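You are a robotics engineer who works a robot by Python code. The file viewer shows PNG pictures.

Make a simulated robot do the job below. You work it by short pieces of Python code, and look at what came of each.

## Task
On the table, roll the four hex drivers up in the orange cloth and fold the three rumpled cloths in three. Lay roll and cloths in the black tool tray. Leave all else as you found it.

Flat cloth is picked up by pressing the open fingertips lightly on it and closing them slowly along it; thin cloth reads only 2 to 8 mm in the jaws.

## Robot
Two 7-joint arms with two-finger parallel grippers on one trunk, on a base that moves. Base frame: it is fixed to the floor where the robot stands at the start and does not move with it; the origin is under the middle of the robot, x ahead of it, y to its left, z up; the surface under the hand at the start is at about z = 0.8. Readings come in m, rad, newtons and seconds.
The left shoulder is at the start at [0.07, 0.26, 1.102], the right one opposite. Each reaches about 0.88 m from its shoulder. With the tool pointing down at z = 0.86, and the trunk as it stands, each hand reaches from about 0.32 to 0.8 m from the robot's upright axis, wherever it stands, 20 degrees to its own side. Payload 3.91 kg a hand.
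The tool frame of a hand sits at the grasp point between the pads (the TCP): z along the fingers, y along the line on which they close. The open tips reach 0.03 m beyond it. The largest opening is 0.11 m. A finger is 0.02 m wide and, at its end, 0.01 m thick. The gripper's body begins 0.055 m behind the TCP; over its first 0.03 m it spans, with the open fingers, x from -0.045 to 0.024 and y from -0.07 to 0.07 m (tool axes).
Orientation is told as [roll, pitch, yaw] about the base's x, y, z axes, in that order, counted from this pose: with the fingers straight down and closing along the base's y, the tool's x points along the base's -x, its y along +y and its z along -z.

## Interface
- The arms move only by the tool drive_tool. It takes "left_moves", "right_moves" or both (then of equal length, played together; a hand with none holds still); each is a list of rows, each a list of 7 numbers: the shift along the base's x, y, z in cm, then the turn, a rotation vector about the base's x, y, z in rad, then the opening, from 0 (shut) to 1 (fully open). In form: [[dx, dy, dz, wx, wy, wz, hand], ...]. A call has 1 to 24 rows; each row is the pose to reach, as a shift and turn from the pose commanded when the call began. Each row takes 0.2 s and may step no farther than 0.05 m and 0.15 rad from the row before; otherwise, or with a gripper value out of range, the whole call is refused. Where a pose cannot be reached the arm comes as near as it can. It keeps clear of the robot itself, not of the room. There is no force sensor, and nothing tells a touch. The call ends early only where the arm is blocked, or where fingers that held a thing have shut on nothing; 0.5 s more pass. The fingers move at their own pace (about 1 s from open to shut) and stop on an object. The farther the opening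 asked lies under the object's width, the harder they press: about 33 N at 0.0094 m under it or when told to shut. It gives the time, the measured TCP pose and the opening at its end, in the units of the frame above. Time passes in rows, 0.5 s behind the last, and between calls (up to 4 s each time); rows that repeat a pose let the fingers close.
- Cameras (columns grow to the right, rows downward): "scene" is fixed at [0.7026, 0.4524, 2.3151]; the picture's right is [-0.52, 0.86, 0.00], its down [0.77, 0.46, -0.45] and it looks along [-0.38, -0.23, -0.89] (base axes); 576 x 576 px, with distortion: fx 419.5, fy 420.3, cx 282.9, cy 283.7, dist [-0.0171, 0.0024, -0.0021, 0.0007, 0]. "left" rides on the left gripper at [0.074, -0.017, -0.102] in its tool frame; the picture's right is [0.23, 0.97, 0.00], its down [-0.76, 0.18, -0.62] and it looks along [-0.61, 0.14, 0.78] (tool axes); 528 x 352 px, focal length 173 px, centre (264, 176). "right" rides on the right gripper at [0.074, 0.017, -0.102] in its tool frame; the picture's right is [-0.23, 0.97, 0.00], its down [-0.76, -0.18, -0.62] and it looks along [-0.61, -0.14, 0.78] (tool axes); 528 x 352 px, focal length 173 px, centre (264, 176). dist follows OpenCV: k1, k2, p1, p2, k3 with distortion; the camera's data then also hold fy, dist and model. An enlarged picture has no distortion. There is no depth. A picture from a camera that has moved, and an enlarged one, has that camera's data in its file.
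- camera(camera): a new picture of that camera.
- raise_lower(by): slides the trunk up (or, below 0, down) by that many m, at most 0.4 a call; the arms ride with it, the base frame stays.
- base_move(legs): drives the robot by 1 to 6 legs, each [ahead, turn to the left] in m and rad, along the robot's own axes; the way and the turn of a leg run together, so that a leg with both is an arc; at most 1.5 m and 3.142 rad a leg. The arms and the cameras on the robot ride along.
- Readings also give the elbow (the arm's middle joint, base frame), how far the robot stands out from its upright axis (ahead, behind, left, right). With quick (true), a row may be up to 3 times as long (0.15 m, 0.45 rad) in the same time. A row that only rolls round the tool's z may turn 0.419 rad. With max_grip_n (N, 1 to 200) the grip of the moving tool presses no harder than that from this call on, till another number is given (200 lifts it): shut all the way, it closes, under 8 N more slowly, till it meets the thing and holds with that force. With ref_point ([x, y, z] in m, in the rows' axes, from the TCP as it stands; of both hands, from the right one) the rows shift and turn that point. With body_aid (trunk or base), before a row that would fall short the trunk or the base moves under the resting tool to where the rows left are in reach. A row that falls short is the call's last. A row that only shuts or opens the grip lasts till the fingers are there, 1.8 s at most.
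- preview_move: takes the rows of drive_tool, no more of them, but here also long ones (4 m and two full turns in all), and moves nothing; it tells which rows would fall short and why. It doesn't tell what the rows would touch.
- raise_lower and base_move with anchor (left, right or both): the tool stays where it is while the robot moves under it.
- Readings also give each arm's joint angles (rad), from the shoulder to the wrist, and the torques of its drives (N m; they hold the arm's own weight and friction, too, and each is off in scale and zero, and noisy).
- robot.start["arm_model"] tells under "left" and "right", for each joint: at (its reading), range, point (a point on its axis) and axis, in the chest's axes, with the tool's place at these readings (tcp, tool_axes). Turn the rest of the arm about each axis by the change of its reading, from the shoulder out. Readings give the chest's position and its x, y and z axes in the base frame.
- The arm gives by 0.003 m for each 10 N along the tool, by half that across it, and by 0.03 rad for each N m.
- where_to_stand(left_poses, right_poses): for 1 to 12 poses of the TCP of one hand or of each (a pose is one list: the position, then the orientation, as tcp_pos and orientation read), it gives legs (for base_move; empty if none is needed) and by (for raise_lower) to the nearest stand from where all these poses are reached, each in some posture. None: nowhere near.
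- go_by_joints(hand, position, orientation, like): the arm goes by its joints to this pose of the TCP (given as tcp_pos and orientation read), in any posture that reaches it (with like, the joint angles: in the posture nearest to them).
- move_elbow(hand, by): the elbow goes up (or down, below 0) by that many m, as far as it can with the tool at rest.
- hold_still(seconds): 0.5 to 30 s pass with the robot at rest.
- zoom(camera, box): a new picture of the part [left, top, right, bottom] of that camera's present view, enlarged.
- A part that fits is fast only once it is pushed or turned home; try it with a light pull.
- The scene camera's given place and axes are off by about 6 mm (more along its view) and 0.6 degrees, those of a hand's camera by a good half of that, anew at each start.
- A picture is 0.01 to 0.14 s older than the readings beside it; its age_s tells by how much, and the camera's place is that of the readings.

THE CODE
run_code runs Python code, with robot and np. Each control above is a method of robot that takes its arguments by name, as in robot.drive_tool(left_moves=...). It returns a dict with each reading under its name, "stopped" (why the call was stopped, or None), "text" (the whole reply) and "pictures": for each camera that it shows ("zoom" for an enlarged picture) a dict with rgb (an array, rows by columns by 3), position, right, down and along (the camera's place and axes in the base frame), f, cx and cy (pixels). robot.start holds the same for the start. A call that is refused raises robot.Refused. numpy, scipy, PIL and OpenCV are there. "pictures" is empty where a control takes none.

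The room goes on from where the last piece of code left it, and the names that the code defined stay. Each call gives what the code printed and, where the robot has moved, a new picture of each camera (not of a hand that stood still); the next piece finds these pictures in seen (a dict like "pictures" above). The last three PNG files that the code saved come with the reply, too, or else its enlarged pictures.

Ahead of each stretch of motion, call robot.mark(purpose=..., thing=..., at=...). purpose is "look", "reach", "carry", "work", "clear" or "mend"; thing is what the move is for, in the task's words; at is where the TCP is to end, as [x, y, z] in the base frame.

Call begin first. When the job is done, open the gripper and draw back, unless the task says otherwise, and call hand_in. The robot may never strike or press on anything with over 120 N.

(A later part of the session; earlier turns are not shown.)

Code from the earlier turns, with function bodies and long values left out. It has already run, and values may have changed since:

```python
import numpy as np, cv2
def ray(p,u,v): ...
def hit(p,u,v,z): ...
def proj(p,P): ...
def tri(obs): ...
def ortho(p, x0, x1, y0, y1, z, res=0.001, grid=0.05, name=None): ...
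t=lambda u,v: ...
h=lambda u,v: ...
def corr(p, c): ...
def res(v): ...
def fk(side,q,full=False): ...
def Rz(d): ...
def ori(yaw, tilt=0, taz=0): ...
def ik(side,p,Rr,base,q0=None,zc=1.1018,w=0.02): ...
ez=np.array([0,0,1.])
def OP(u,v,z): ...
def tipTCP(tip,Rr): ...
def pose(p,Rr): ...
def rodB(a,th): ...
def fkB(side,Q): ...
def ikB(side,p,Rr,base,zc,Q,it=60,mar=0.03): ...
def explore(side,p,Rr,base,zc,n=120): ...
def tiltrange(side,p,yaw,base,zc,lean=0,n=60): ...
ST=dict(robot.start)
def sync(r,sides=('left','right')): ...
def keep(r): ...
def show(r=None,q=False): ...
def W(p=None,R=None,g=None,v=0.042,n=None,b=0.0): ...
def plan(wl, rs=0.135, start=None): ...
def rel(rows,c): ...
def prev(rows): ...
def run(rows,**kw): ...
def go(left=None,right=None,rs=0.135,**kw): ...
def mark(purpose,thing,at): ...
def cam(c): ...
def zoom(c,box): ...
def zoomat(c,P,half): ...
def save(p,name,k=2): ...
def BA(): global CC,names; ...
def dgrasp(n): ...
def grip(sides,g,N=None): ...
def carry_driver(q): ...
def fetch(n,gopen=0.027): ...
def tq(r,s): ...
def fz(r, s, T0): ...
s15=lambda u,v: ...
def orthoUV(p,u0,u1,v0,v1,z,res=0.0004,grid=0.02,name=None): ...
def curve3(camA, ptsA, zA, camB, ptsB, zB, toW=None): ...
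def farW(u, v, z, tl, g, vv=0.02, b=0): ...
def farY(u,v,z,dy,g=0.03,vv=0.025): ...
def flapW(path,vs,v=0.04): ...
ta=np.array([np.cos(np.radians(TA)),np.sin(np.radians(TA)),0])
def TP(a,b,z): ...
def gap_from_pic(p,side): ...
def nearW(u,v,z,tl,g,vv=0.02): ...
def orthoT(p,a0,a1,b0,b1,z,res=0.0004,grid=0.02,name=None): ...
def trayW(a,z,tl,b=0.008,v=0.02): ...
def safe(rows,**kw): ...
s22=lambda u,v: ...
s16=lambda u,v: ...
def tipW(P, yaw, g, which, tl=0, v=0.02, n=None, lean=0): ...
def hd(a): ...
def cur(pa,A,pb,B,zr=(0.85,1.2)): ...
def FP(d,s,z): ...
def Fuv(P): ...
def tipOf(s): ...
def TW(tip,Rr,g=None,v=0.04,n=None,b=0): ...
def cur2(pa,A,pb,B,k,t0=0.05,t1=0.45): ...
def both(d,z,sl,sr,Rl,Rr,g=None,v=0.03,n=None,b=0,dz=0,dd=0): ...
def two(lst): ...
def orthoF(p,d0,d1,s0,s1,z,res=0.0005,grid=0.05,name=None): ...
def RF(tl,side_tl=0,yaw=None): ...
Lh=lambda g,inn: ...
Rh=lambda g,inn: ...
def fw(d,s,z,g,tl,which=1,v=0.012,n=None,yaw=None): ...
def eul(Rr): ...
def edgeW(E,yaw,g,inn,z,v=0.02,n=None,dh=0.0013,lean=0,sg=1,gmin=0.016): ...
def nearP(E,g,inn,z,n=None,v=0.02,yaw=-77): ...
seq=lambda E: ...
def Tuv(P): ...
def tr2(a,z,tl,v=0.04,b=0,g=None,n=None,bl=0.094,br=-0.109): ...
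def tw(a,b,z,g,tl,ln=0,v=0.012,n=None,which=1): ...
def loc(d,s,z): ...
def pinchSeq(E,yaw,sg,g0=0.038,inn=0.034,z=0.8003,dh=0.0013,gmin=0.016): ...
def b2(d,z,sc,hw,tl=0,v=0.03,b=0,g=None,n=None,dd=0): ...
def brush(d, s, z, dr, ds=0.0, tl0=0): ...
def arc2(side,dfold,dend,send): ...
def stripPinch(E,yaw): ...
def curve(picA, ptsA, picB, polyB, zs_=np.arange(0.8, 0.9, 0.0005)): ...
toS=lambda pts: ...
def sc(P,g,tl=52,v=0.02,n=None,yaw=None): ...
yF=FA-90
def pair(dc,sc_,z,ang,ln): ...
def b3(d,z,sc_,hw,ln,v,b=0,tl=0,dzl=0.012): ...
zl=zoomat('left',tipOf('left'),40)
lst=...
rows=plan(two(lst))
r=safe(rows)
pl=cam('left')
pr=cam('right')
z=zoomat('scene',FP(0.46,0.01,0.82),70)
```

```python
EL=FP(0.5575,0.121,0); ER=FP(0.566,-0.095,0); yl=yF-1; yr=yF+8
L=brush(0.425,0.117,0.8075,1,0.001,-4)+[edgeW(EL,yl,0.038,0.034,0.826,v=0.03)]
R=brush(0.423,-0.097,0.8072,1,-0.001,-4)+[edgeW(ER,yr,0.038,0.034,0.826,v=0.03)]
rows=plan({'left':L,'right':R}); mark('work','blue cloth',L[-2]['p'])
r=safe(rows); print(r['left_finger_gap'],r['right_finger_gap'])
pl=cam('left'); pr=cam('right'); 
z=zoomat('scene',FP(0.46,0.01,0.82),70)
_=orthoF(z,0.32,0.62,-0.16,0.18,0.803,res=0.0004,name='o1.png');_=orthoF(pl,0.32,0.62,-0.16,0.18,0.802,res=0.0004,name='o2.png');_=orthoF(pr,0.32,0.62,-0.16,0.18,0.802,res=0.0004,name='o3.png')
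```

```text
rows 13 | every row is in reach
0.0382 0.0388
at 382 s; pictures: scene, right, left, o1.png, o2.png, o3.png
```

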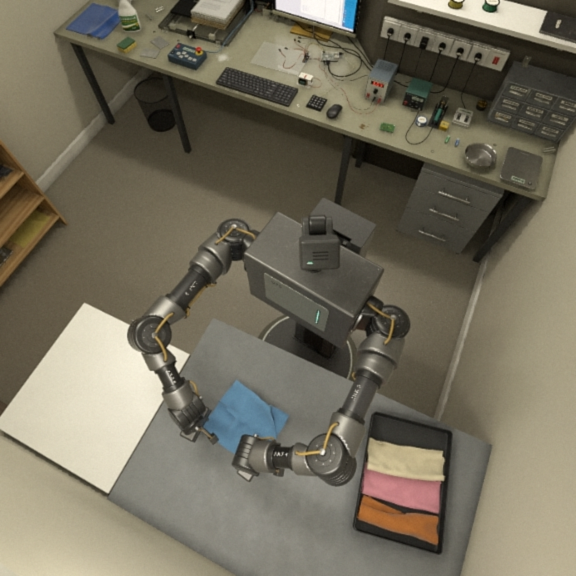

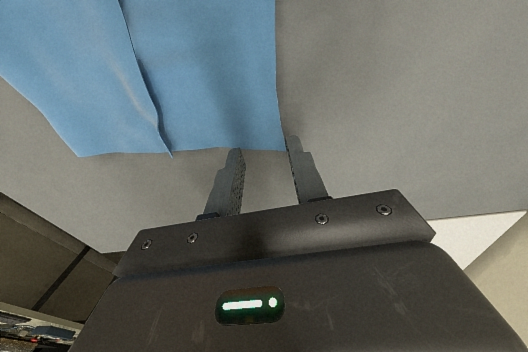

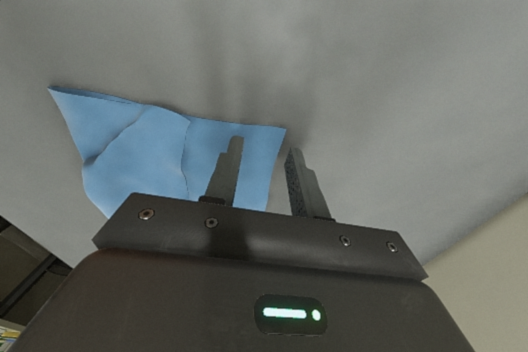

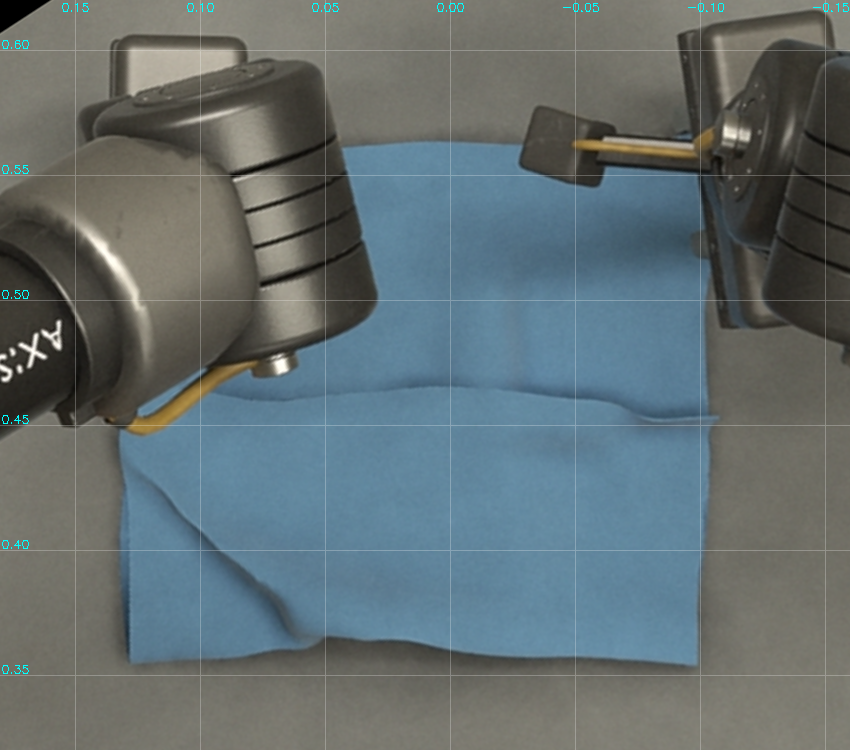

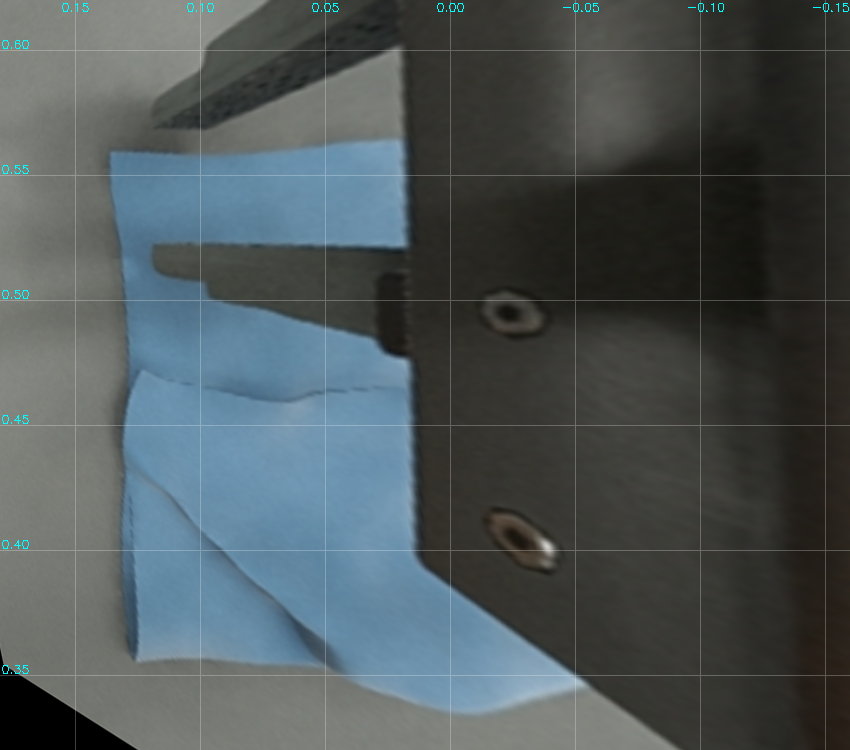

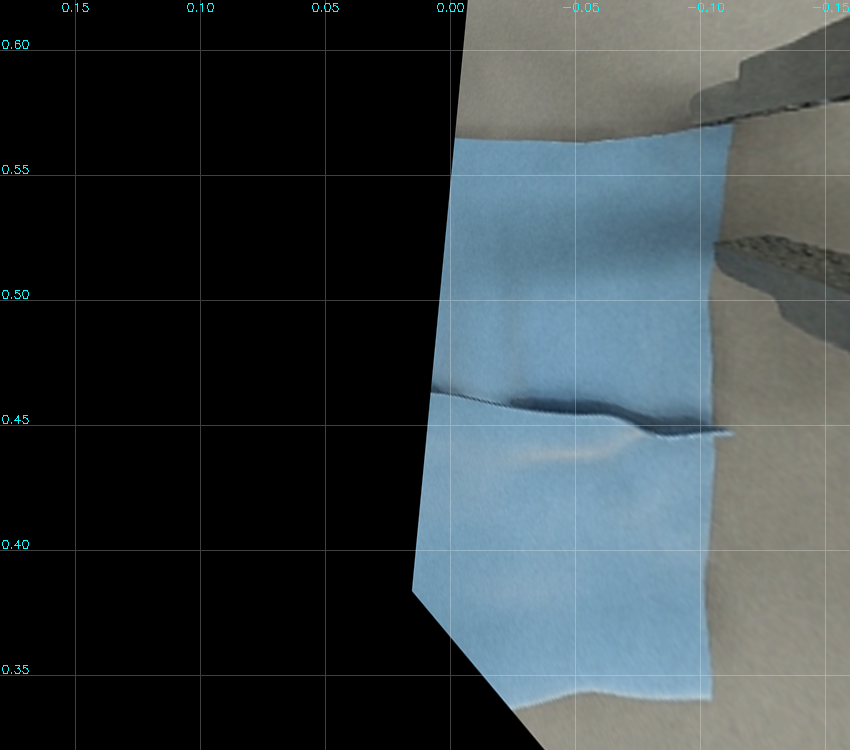

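```python
EL=FP(0.559,0.120,0); ER=FP(0.5675,-0.093,0)
L=[edgeW(EL,yl,0.038,0.034,0.814,v=0.015)]+pinchSeq(EL,yl,1); R=[edgeW(ER,yr,0.038,0.034,0.814,v=0.015)]+pinchSeq(ER,yr,1)
rows=plan({'left':L,'right':R}); mark('reach','blue cloth',L[-1]['p']); r=safe(rows); print(r['left_finger_gap'],r['right_finger_gap'])
zl=zoomat('left',tipOf('left'),45); zr=zoomat('right',tipOf('right'),45); save(zl,'l.png',1.2); save(zr,'r.png',1.2)
assert 0.0015<r['left_finger_gap']<0.011 and 0.0015<r['right_finger_gap']<0.011
L=arc2('left',0.465,0.407,0.118); R=arc2('right',0.463,0.399,-0.091)
rows=plan({'left':L,'right':R}); mark('work','blue cloth',L[-1]['p']); r=safe(rows); print(r['left_finger_gap'],r['right_finger_gap'])
z=zoomat('scene',FP(0.46,0.01,0.82),70); _=orthoF(z,0.32,0.62,-0.16,0.18,0.805,res=0.0004,name='o1.png')
```

```text
rows 13 | every row is in reach
0.0022 0.002
rows 11 | every row is in reach
0.0022 0.002
at 393 s; pictures: scene, right, left, l.png, r.png, o1.png
```

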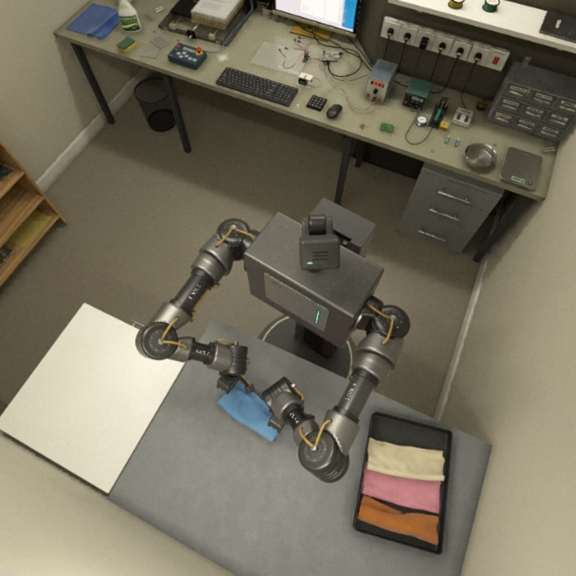

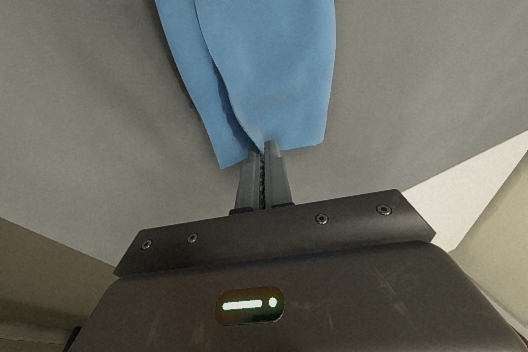

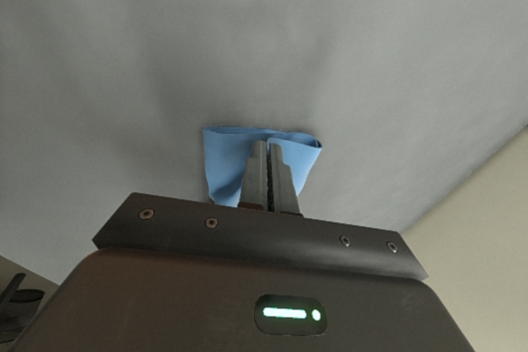

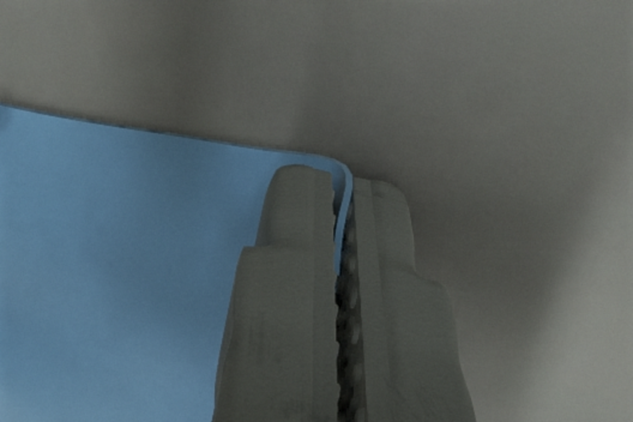

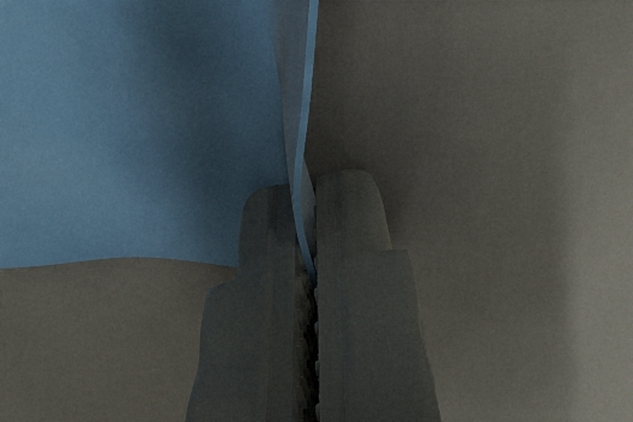

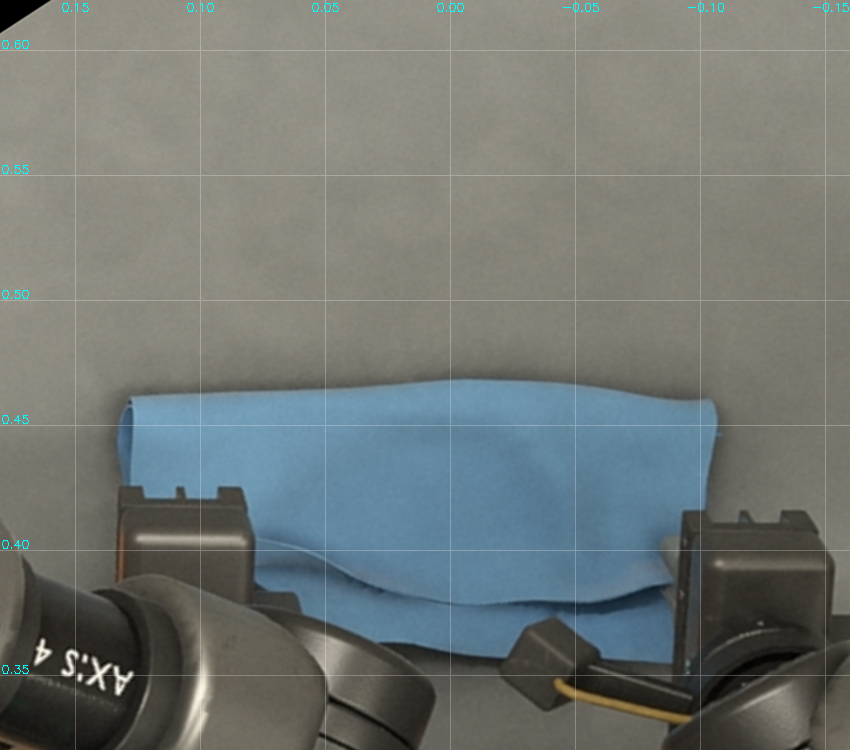

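```python
def rel2(d,s,ds): return [fw(d,s+ds,0.816,0.0,10,n=1),fw(d,s+ds,0.815,0.016,4,n=1),fw(d-0.003,s+ds,0.814,0.036,0,n=2),fw(d-0.02,s+ds,0.815,0.046,0,v=0.009),fw(d-0.018,s+ds,0.83,0.05,4,v=0.02)]
L=rel2(0.407,0.118,0.001); R=rel2(0.399,-0.091,-0.002)
rows=plan({'left':L,'right':R}); mark('clear','blue cloth',L[-1]['p']); r=safe(rows); print(r['left_finger_gap'],r['right_finger_gap'])
z=zoomat('scene',FP(0.44,0.01,0.82),60); _=orthoF(z,0.30,0.55,-0.16,0.18,0.805,res=0.0004,name='o1.png')
pl=cam('left'); pr=cam('right');save(pl,'l.png',2);save(pr,'r.png',2)
```

```text
rows 8 | every row is in reach
0.0504 0.0496
at 395 s; pictures: scene, right, left, o1.png, l.png, r.png
```

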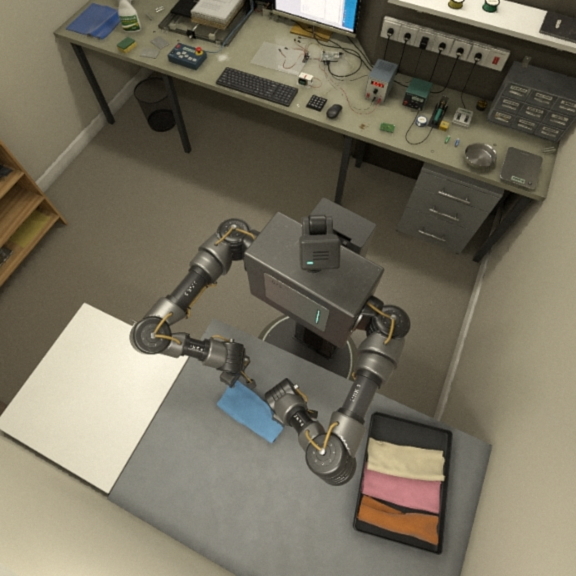

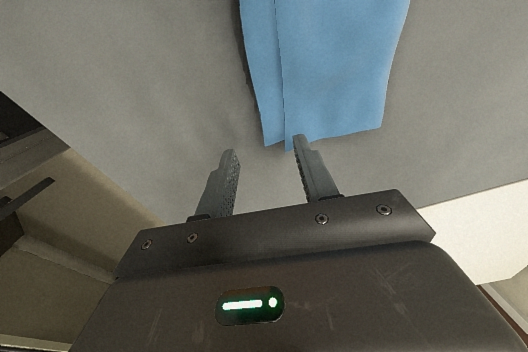

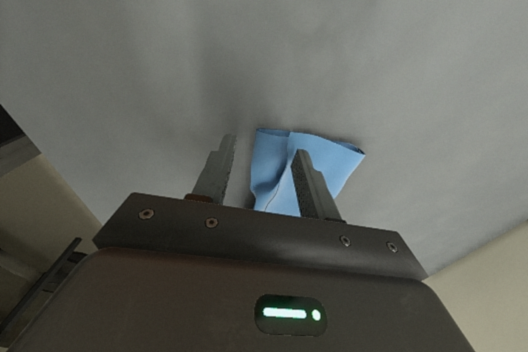

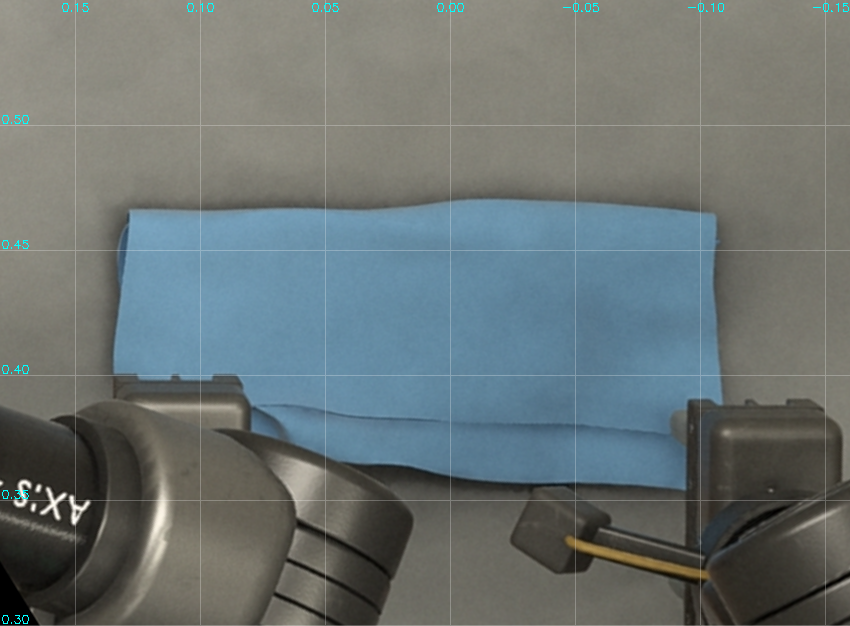

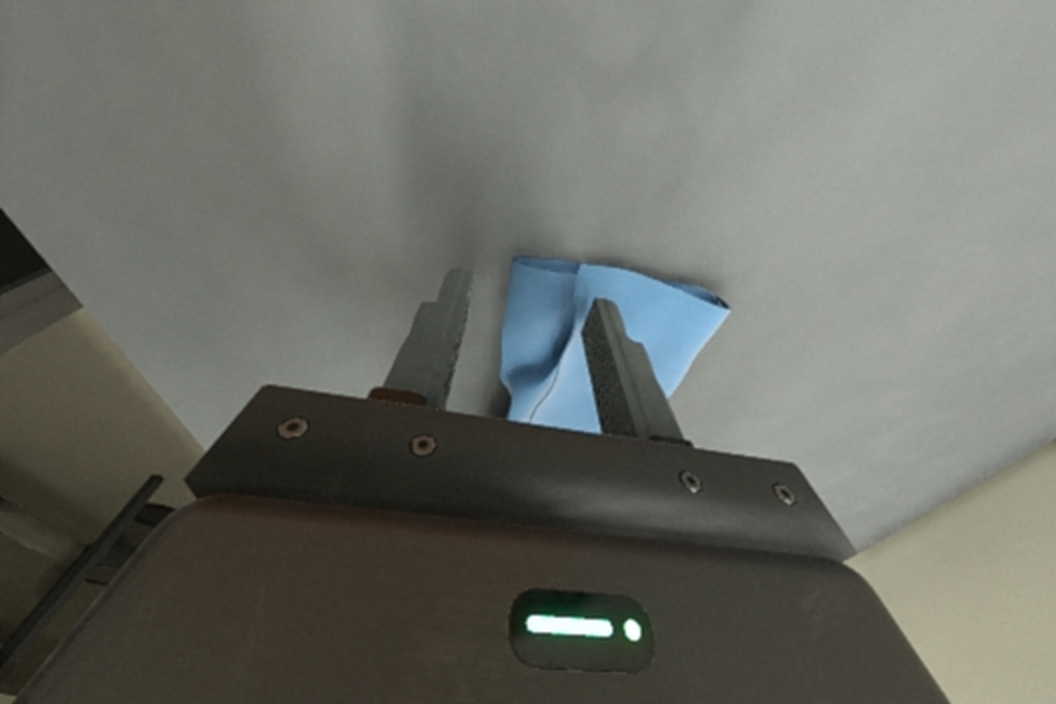

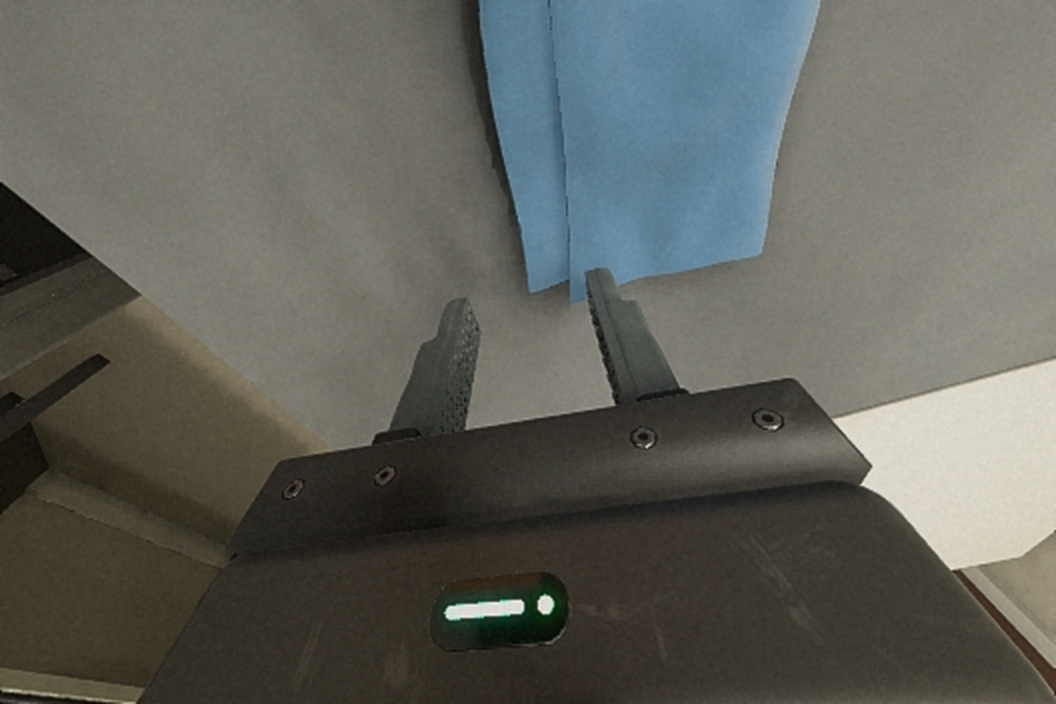

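```python
def stripPinch2(E,yaw,inn,z=0.8042):
    w=lambda g,i,zz,n=1,v=0.02: edgeW(E,yaw,g,i,zz,v,n,dh=0.0046,sg=-1,gmin=0.027); g0=inn+0.007
    return [w(g0,inn,0.826,None),w(g0,inn,0.813),w(g0,inn,z,2),w(g0,inn,z)]+[w(g,inn,z) for g in np.linspace(g0,0.025,7)[1:]]+[w(0.019,inn-0.001,z+0.0004),w(0.013,inn-0.003,z+0.0004),w(0.0,inn-0.007,z+0.0004),w(0.0,inn-0.007,z+0.0004,2)]
EL=FP(0.355,0.109,0); ER=FP(0.354,-0.082,0)
L=stripPinch2(EL,yF,0.055); R=stripPinch2(ER,yF,0.050)
rows=plan({'left':L,'right':R}); mark('reach','blue cloth',L[-1]['p']); r=safe(rows); print(r['left_finger_gap'],r['right_finger_gap'])
zl=zoomat('left',tipOf('left'),50); zr=zoomat('right',tipOf('right'),50); save(zl,'l.png',1.4); save(zr,'r.png',1.4)
```

```text
rows 17 | every row is in reach
0.0046 0.0044
at 399 s; pictures: scene, right, left, l.png, r.png
```

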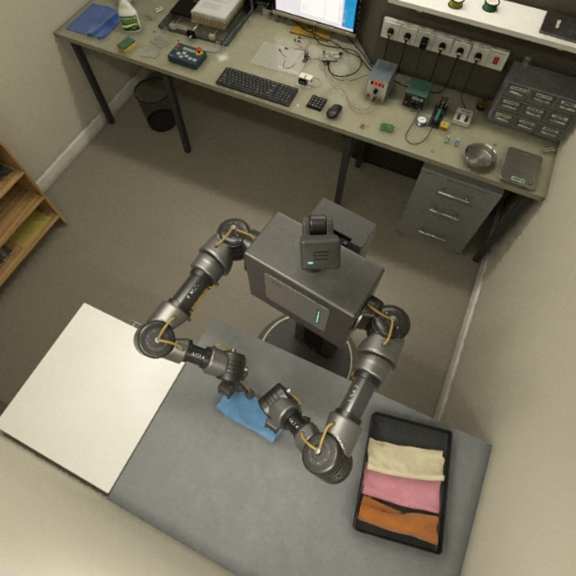

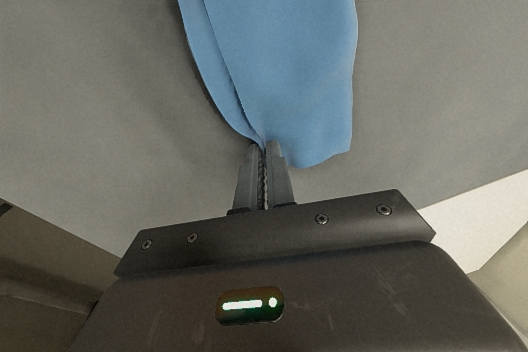

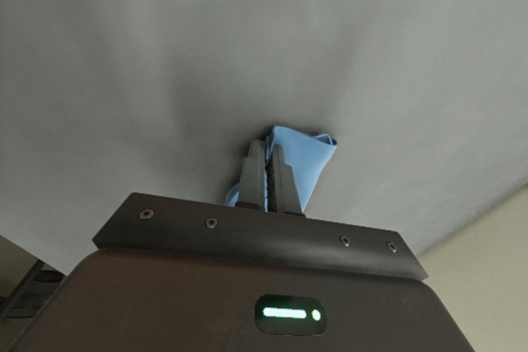

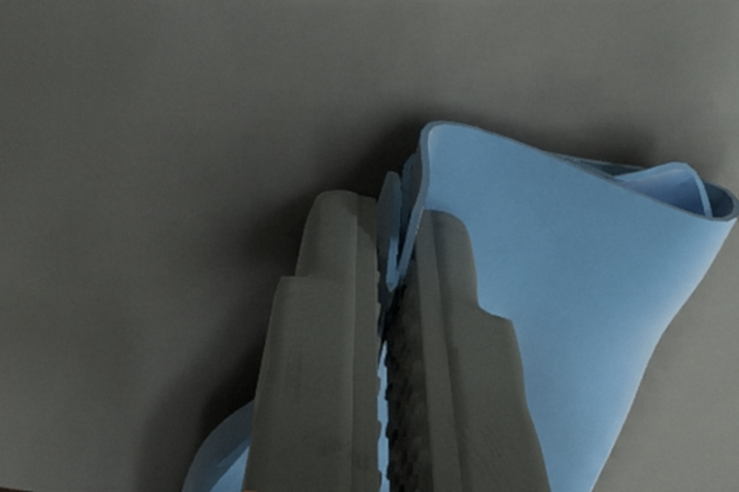

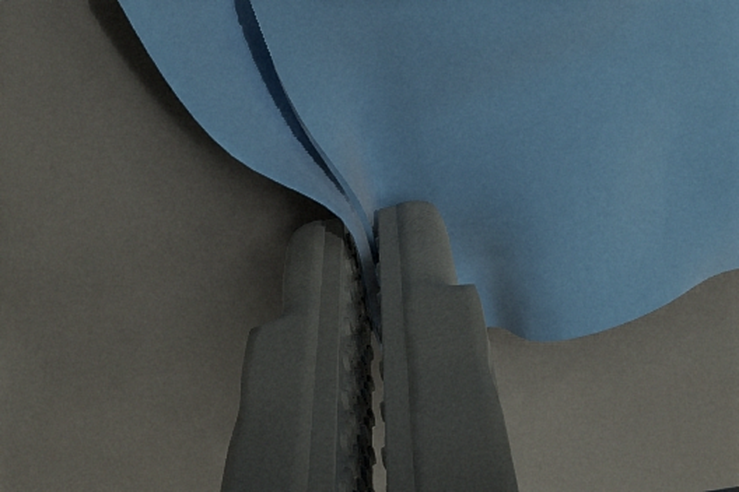

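```python
print(Fuv(tipOf('left')),Fuv(tipOf('right')))
lst=[both(0.41,0.83,0.110,-0.083,RF(9),RF(9),v=0.014,dd=-0.005),both(0.45,0.89,0.11,-0.085,RF(8),RF(8),v=0.025,b=0.004,dd=-0.005),both(0.49,0.935,0.11,-0.086,RF(8,-3),RF(8),v=0.035)]
rows=plan(two(lst)); mark('carry','blue cloth',lst[-1][0]['p']); r=safe(rows); print(r['left_finger_gap'],r['right_finger_gap'],r['left_elbow'])
assert min(r['left_finger_gap'],r['right_finger_gap'])>0.003
z=zoomat('scene',FP(0.49,0,0.9),55); save(z,'z.png',1.4)
mark('carry','blue cloth',TP(-0.06,0.092,0.93))
r=robot.base_move(legs=[[0.0,np.radians(45)-ST['robot x, y, heading'][2]]]); keep(r); sync(r); print(r['stopped'],r['robot x, y, heading'],r['left_finger_gap'],r['right_finger_gap'],r['left_elbow'])
print(Tuv(tipOf('left')),Tuv(tipOf('right')), np.linalg.norm(tipOf('left')-tipOf('right')))
zl=zoomat('left',TP(-0.06,0.06,0.82),70); save(zl,'l.png',1.8)
```

```text
[0.403  0.109  0.8046] [ 0.397  -0.082   0.8046]
rows 7 | every row is in reach
0.0049 0.0034 [0.58, 0.522, 1.325]
None [0.1337, 0.2351, 0.794] 0.0048 0.0034 [0.219, 0.758, 1.325]
[-0.1094 -0.083   0.9347] [-0.0134 -0.2545  0.9348] 0.19654987152506015
at 404 s; pictures: scene, right, left, z.png, l.png
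```

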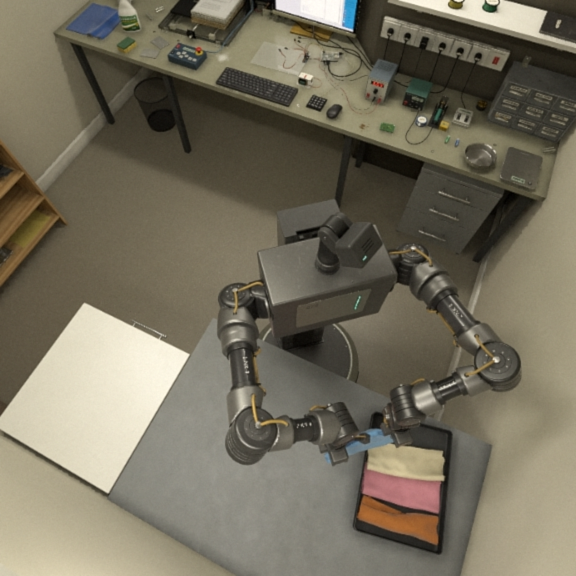

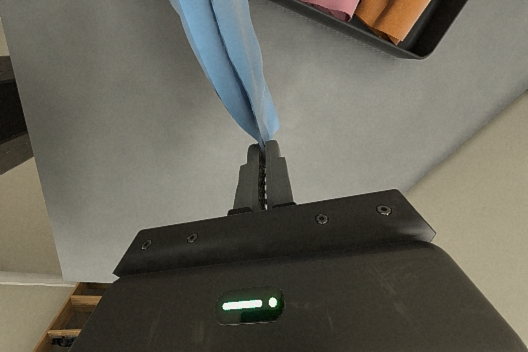

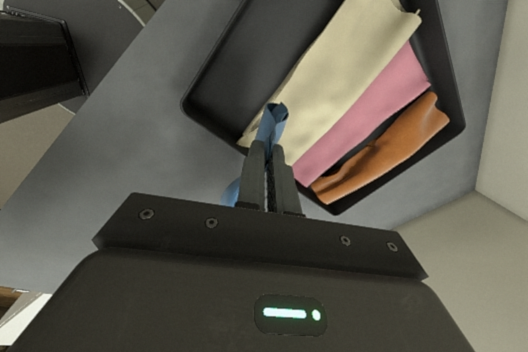

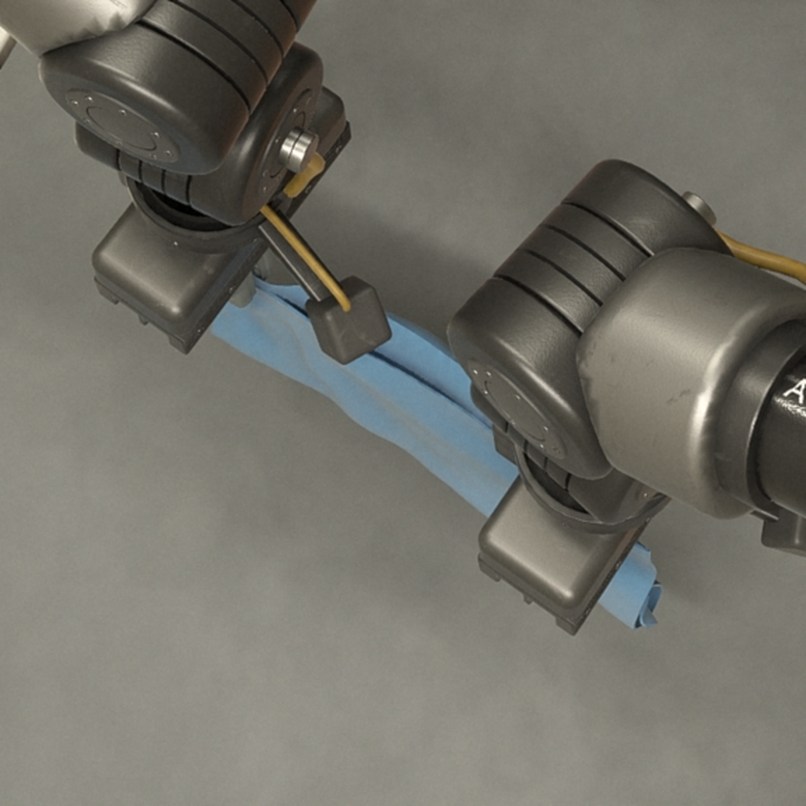

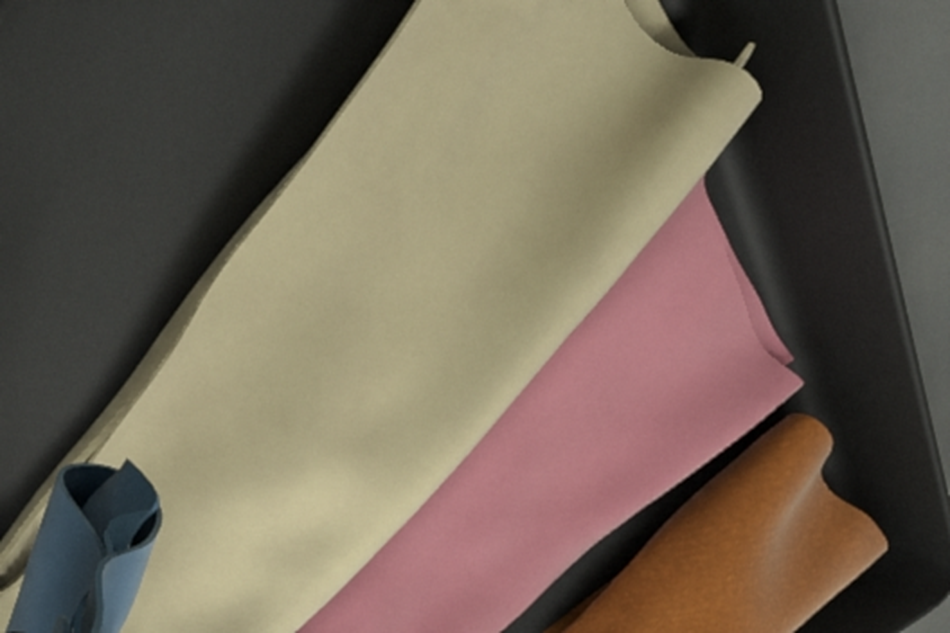

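```python
kw=dict(bl=0.094,br=-0.103)
rows=plan(two([tr2(-0.072,0.935,8,0.035,0.004,**kw),tr2(-0.068,0.91,8,0.018,**kw)]))
r=safe(rows); print(r['left_finger_gap'],r['right_finger_gap'],r['left_elbow'])
zl=zoomat('left',TP(-0.055,0.11,0.82),45); zr=zoomat('right',tipOf('right')-0.05*ez,90); save(zl,'l.png',2); save(zr,'r.png',1.6)
z=zoomat('scene',TP(0,0,0.83),70); _=orthoT(z,-0.22,0.22,-0.17,0.2,0.825,0.0005,name='o2.png')
```

```text
rows 8 | every row is in reach
0.0048 0.0034 [0.146, 0.807, 1.303]
at 407 s; pictures: scene, right, left, l.png, r.png, o2.png
```

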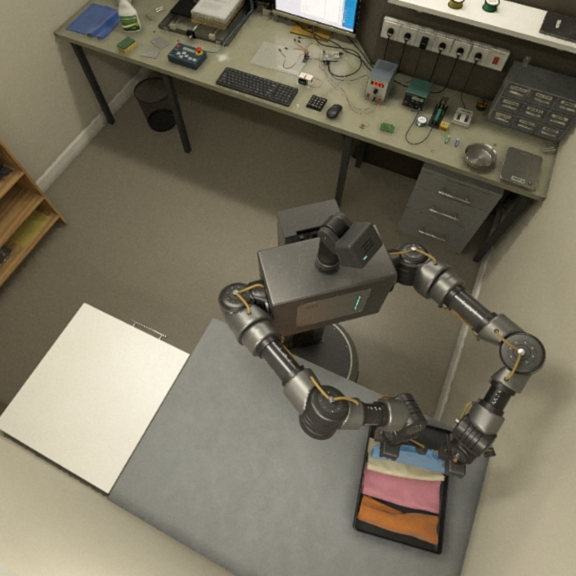

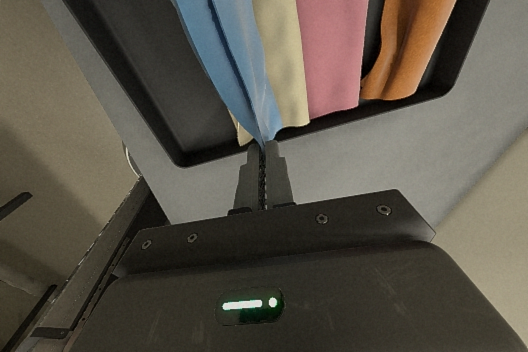

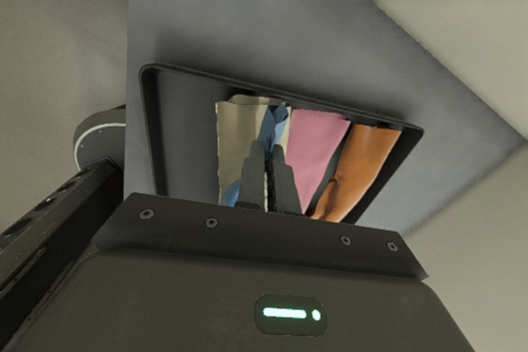

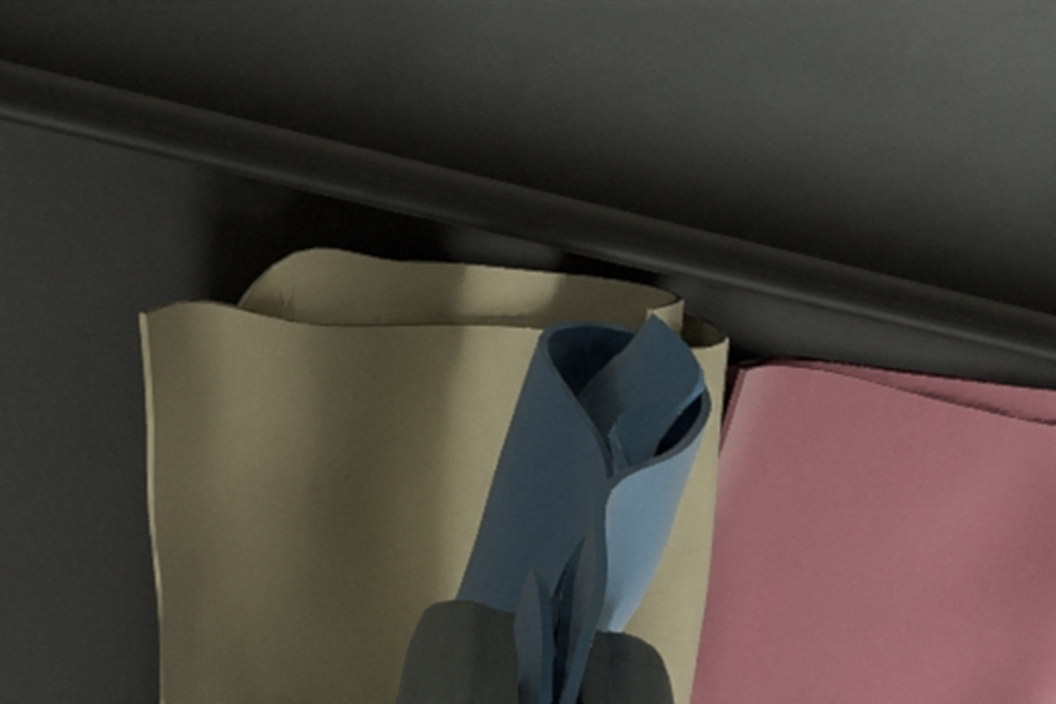

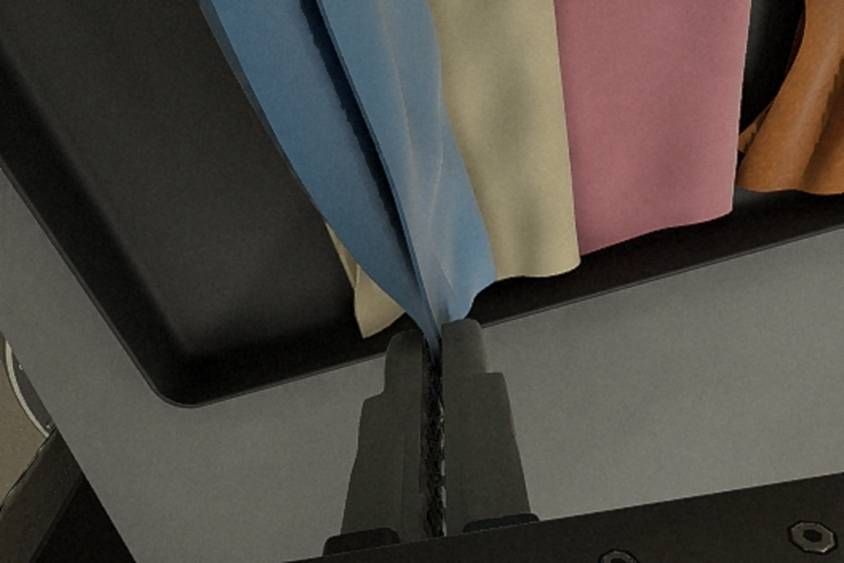

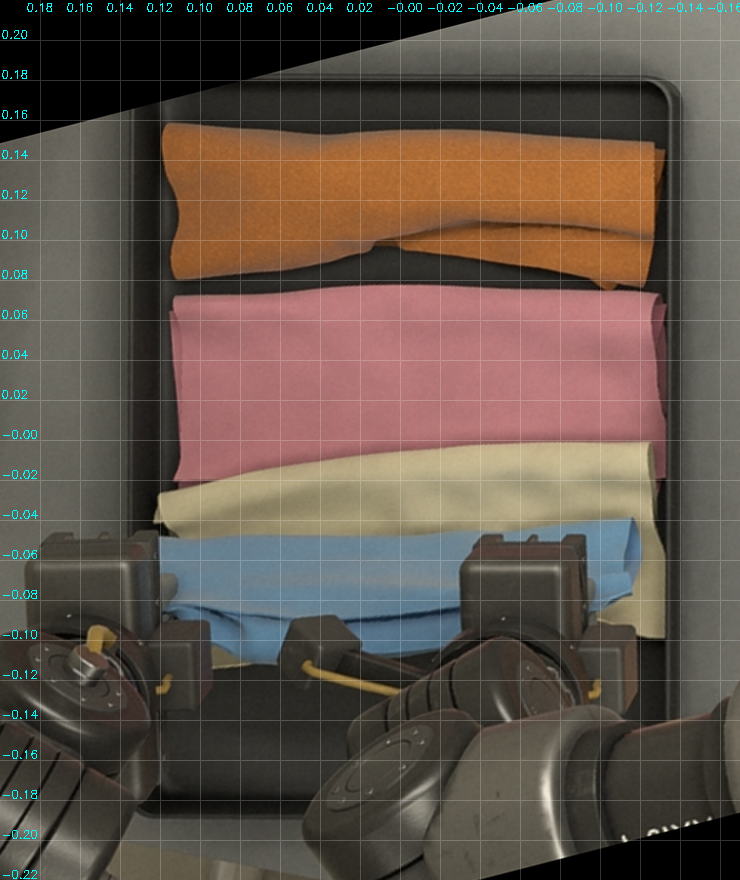

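```python
X,e=tri([(zl,728/2,342/2),(z,*proj(z,TP(-0.027,0.121,0.825))[0])]); print('cream far-left fold',Tuv(X),e)
bl,br=0.090,-0.107; kw=dict(bl=bl,br=br)
lst=[tr2(-0.078,0.886,8,0.014,b=0.002,**kw),tr2(-0.106,0.85,7,0.015,**kw),tr2(-0.128,0.8155,4,0.015,**kw),
     (tw(-0.128,bl,0.815,0.016,0,-3,n=1),tw(-0.128,br,0.815,0.016,0,n=1)),
     (tw(-0.127,bl,0.815,0.031,-4,-2,n=2),tw(-0.127,br,0.815,0.031,-4,n=2))]
rows=plan(two(lst)); mark('carry','blue cloth',lst[2][0]['p'])
r=safe(rows); print(r['left_finger_gap'],r['right_finger_gap'],r['left_elbow'])
zl=zoomat('left',tipOf('left')+0.03*ta,80); zr=zoomat('right',tipOf('right'),70); save(zl,'l.png',1.8); save(zr,'r.png',1.6)
z=zoomat('scene',TP(0,0,0.83),70); _=orthoT(z,-0.22,0.22,-0.17,0.2,0.815,0.0005,name='o2.png')
```

```text
cream far-left fold [-0.0269  0.1197  0.8282] [0.00028813324821389224, 0.00028813324821381174]
rows 12 | every row is in reach
0.0308 0.0312 [0.139, 0.819, 1.229]
at 410 s; pictures: scene, right, left, l.png, r.png, o2.png
```

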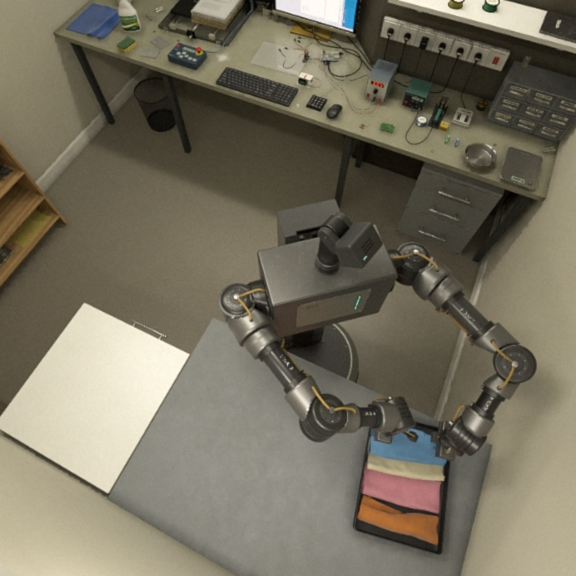

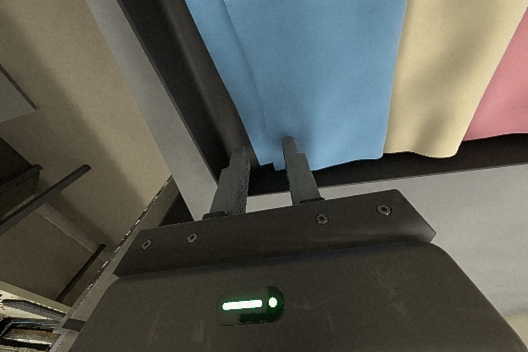

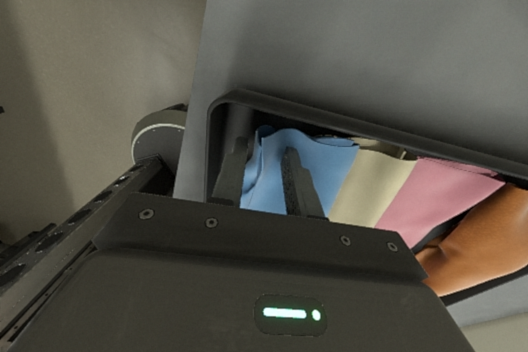

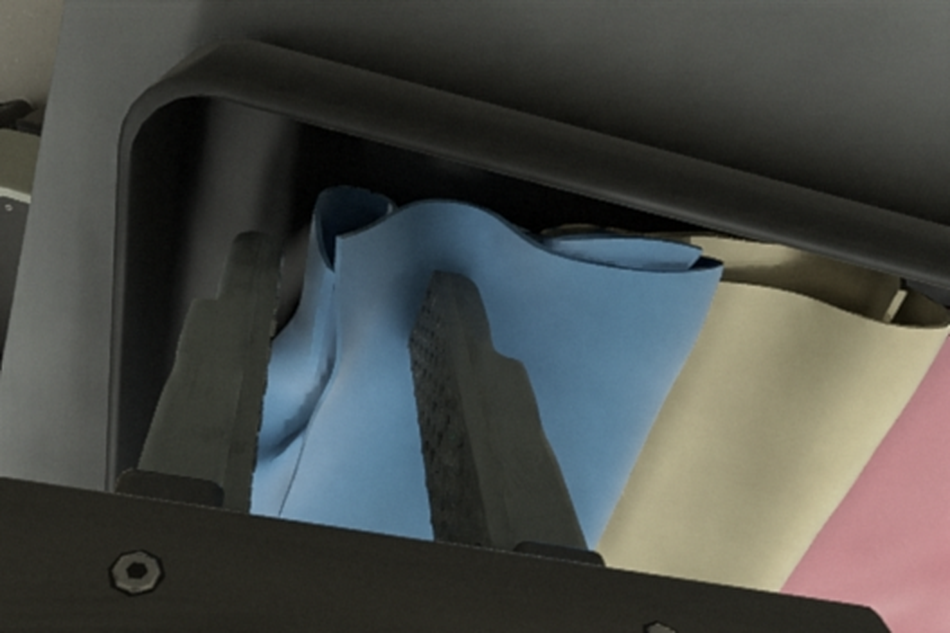

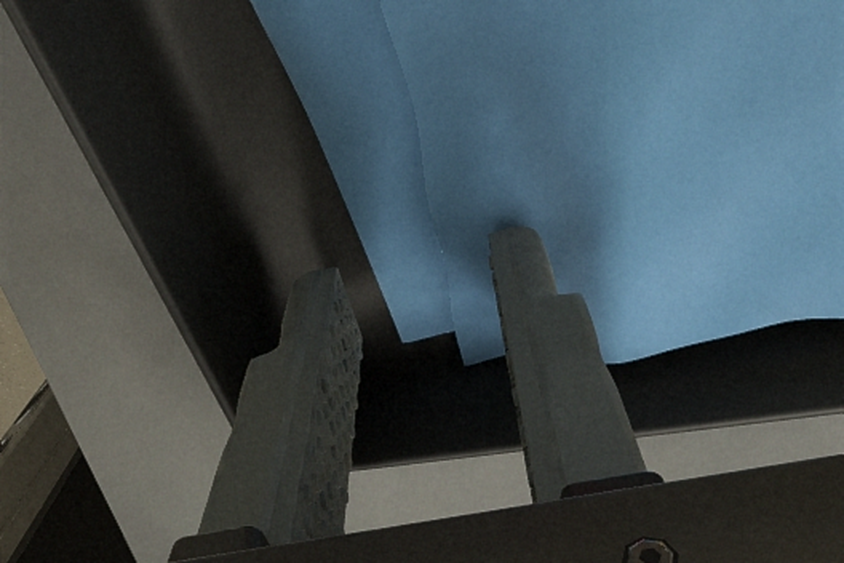

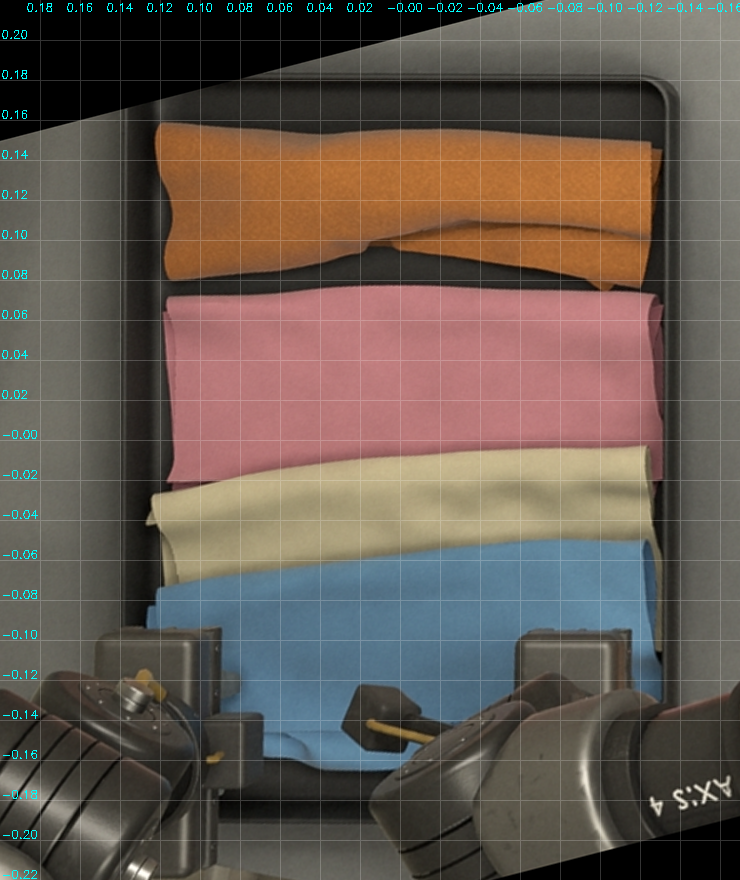

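```python
L=[tw(-0.127,bl,0.85,0.031,-2,-2,v=0.015),tw(-0.127,bl-0.005,0.865,0.031,0,-3,v=0.03)]
R=[tw(-0.127,br,0.85,0.031,-2,v=0.015),TW(loc(0.47,-0.16,0.97),RF(2,0,-62),0.06,v=0.045)]; R[0]['b']=0.005
rows=plan({'left':L,'right':R}); mark('clear','blue cloth',R[-1]['p'])
r=safe(rows)
zl=zoomat('left',TP(-0.09,0.10,0.815),85); save(zl,'l.png',2)
z=zoomat('scene',TP(0,0,0.83),70); _=orthoT(z,-0.22,0.22,-0.17,0.2,0.815,0.0005,name='o2.png')
```

```text
rows 10 | every row is in reach
at 413 s; pictures: scene, right, left, l.png, o2.png
```

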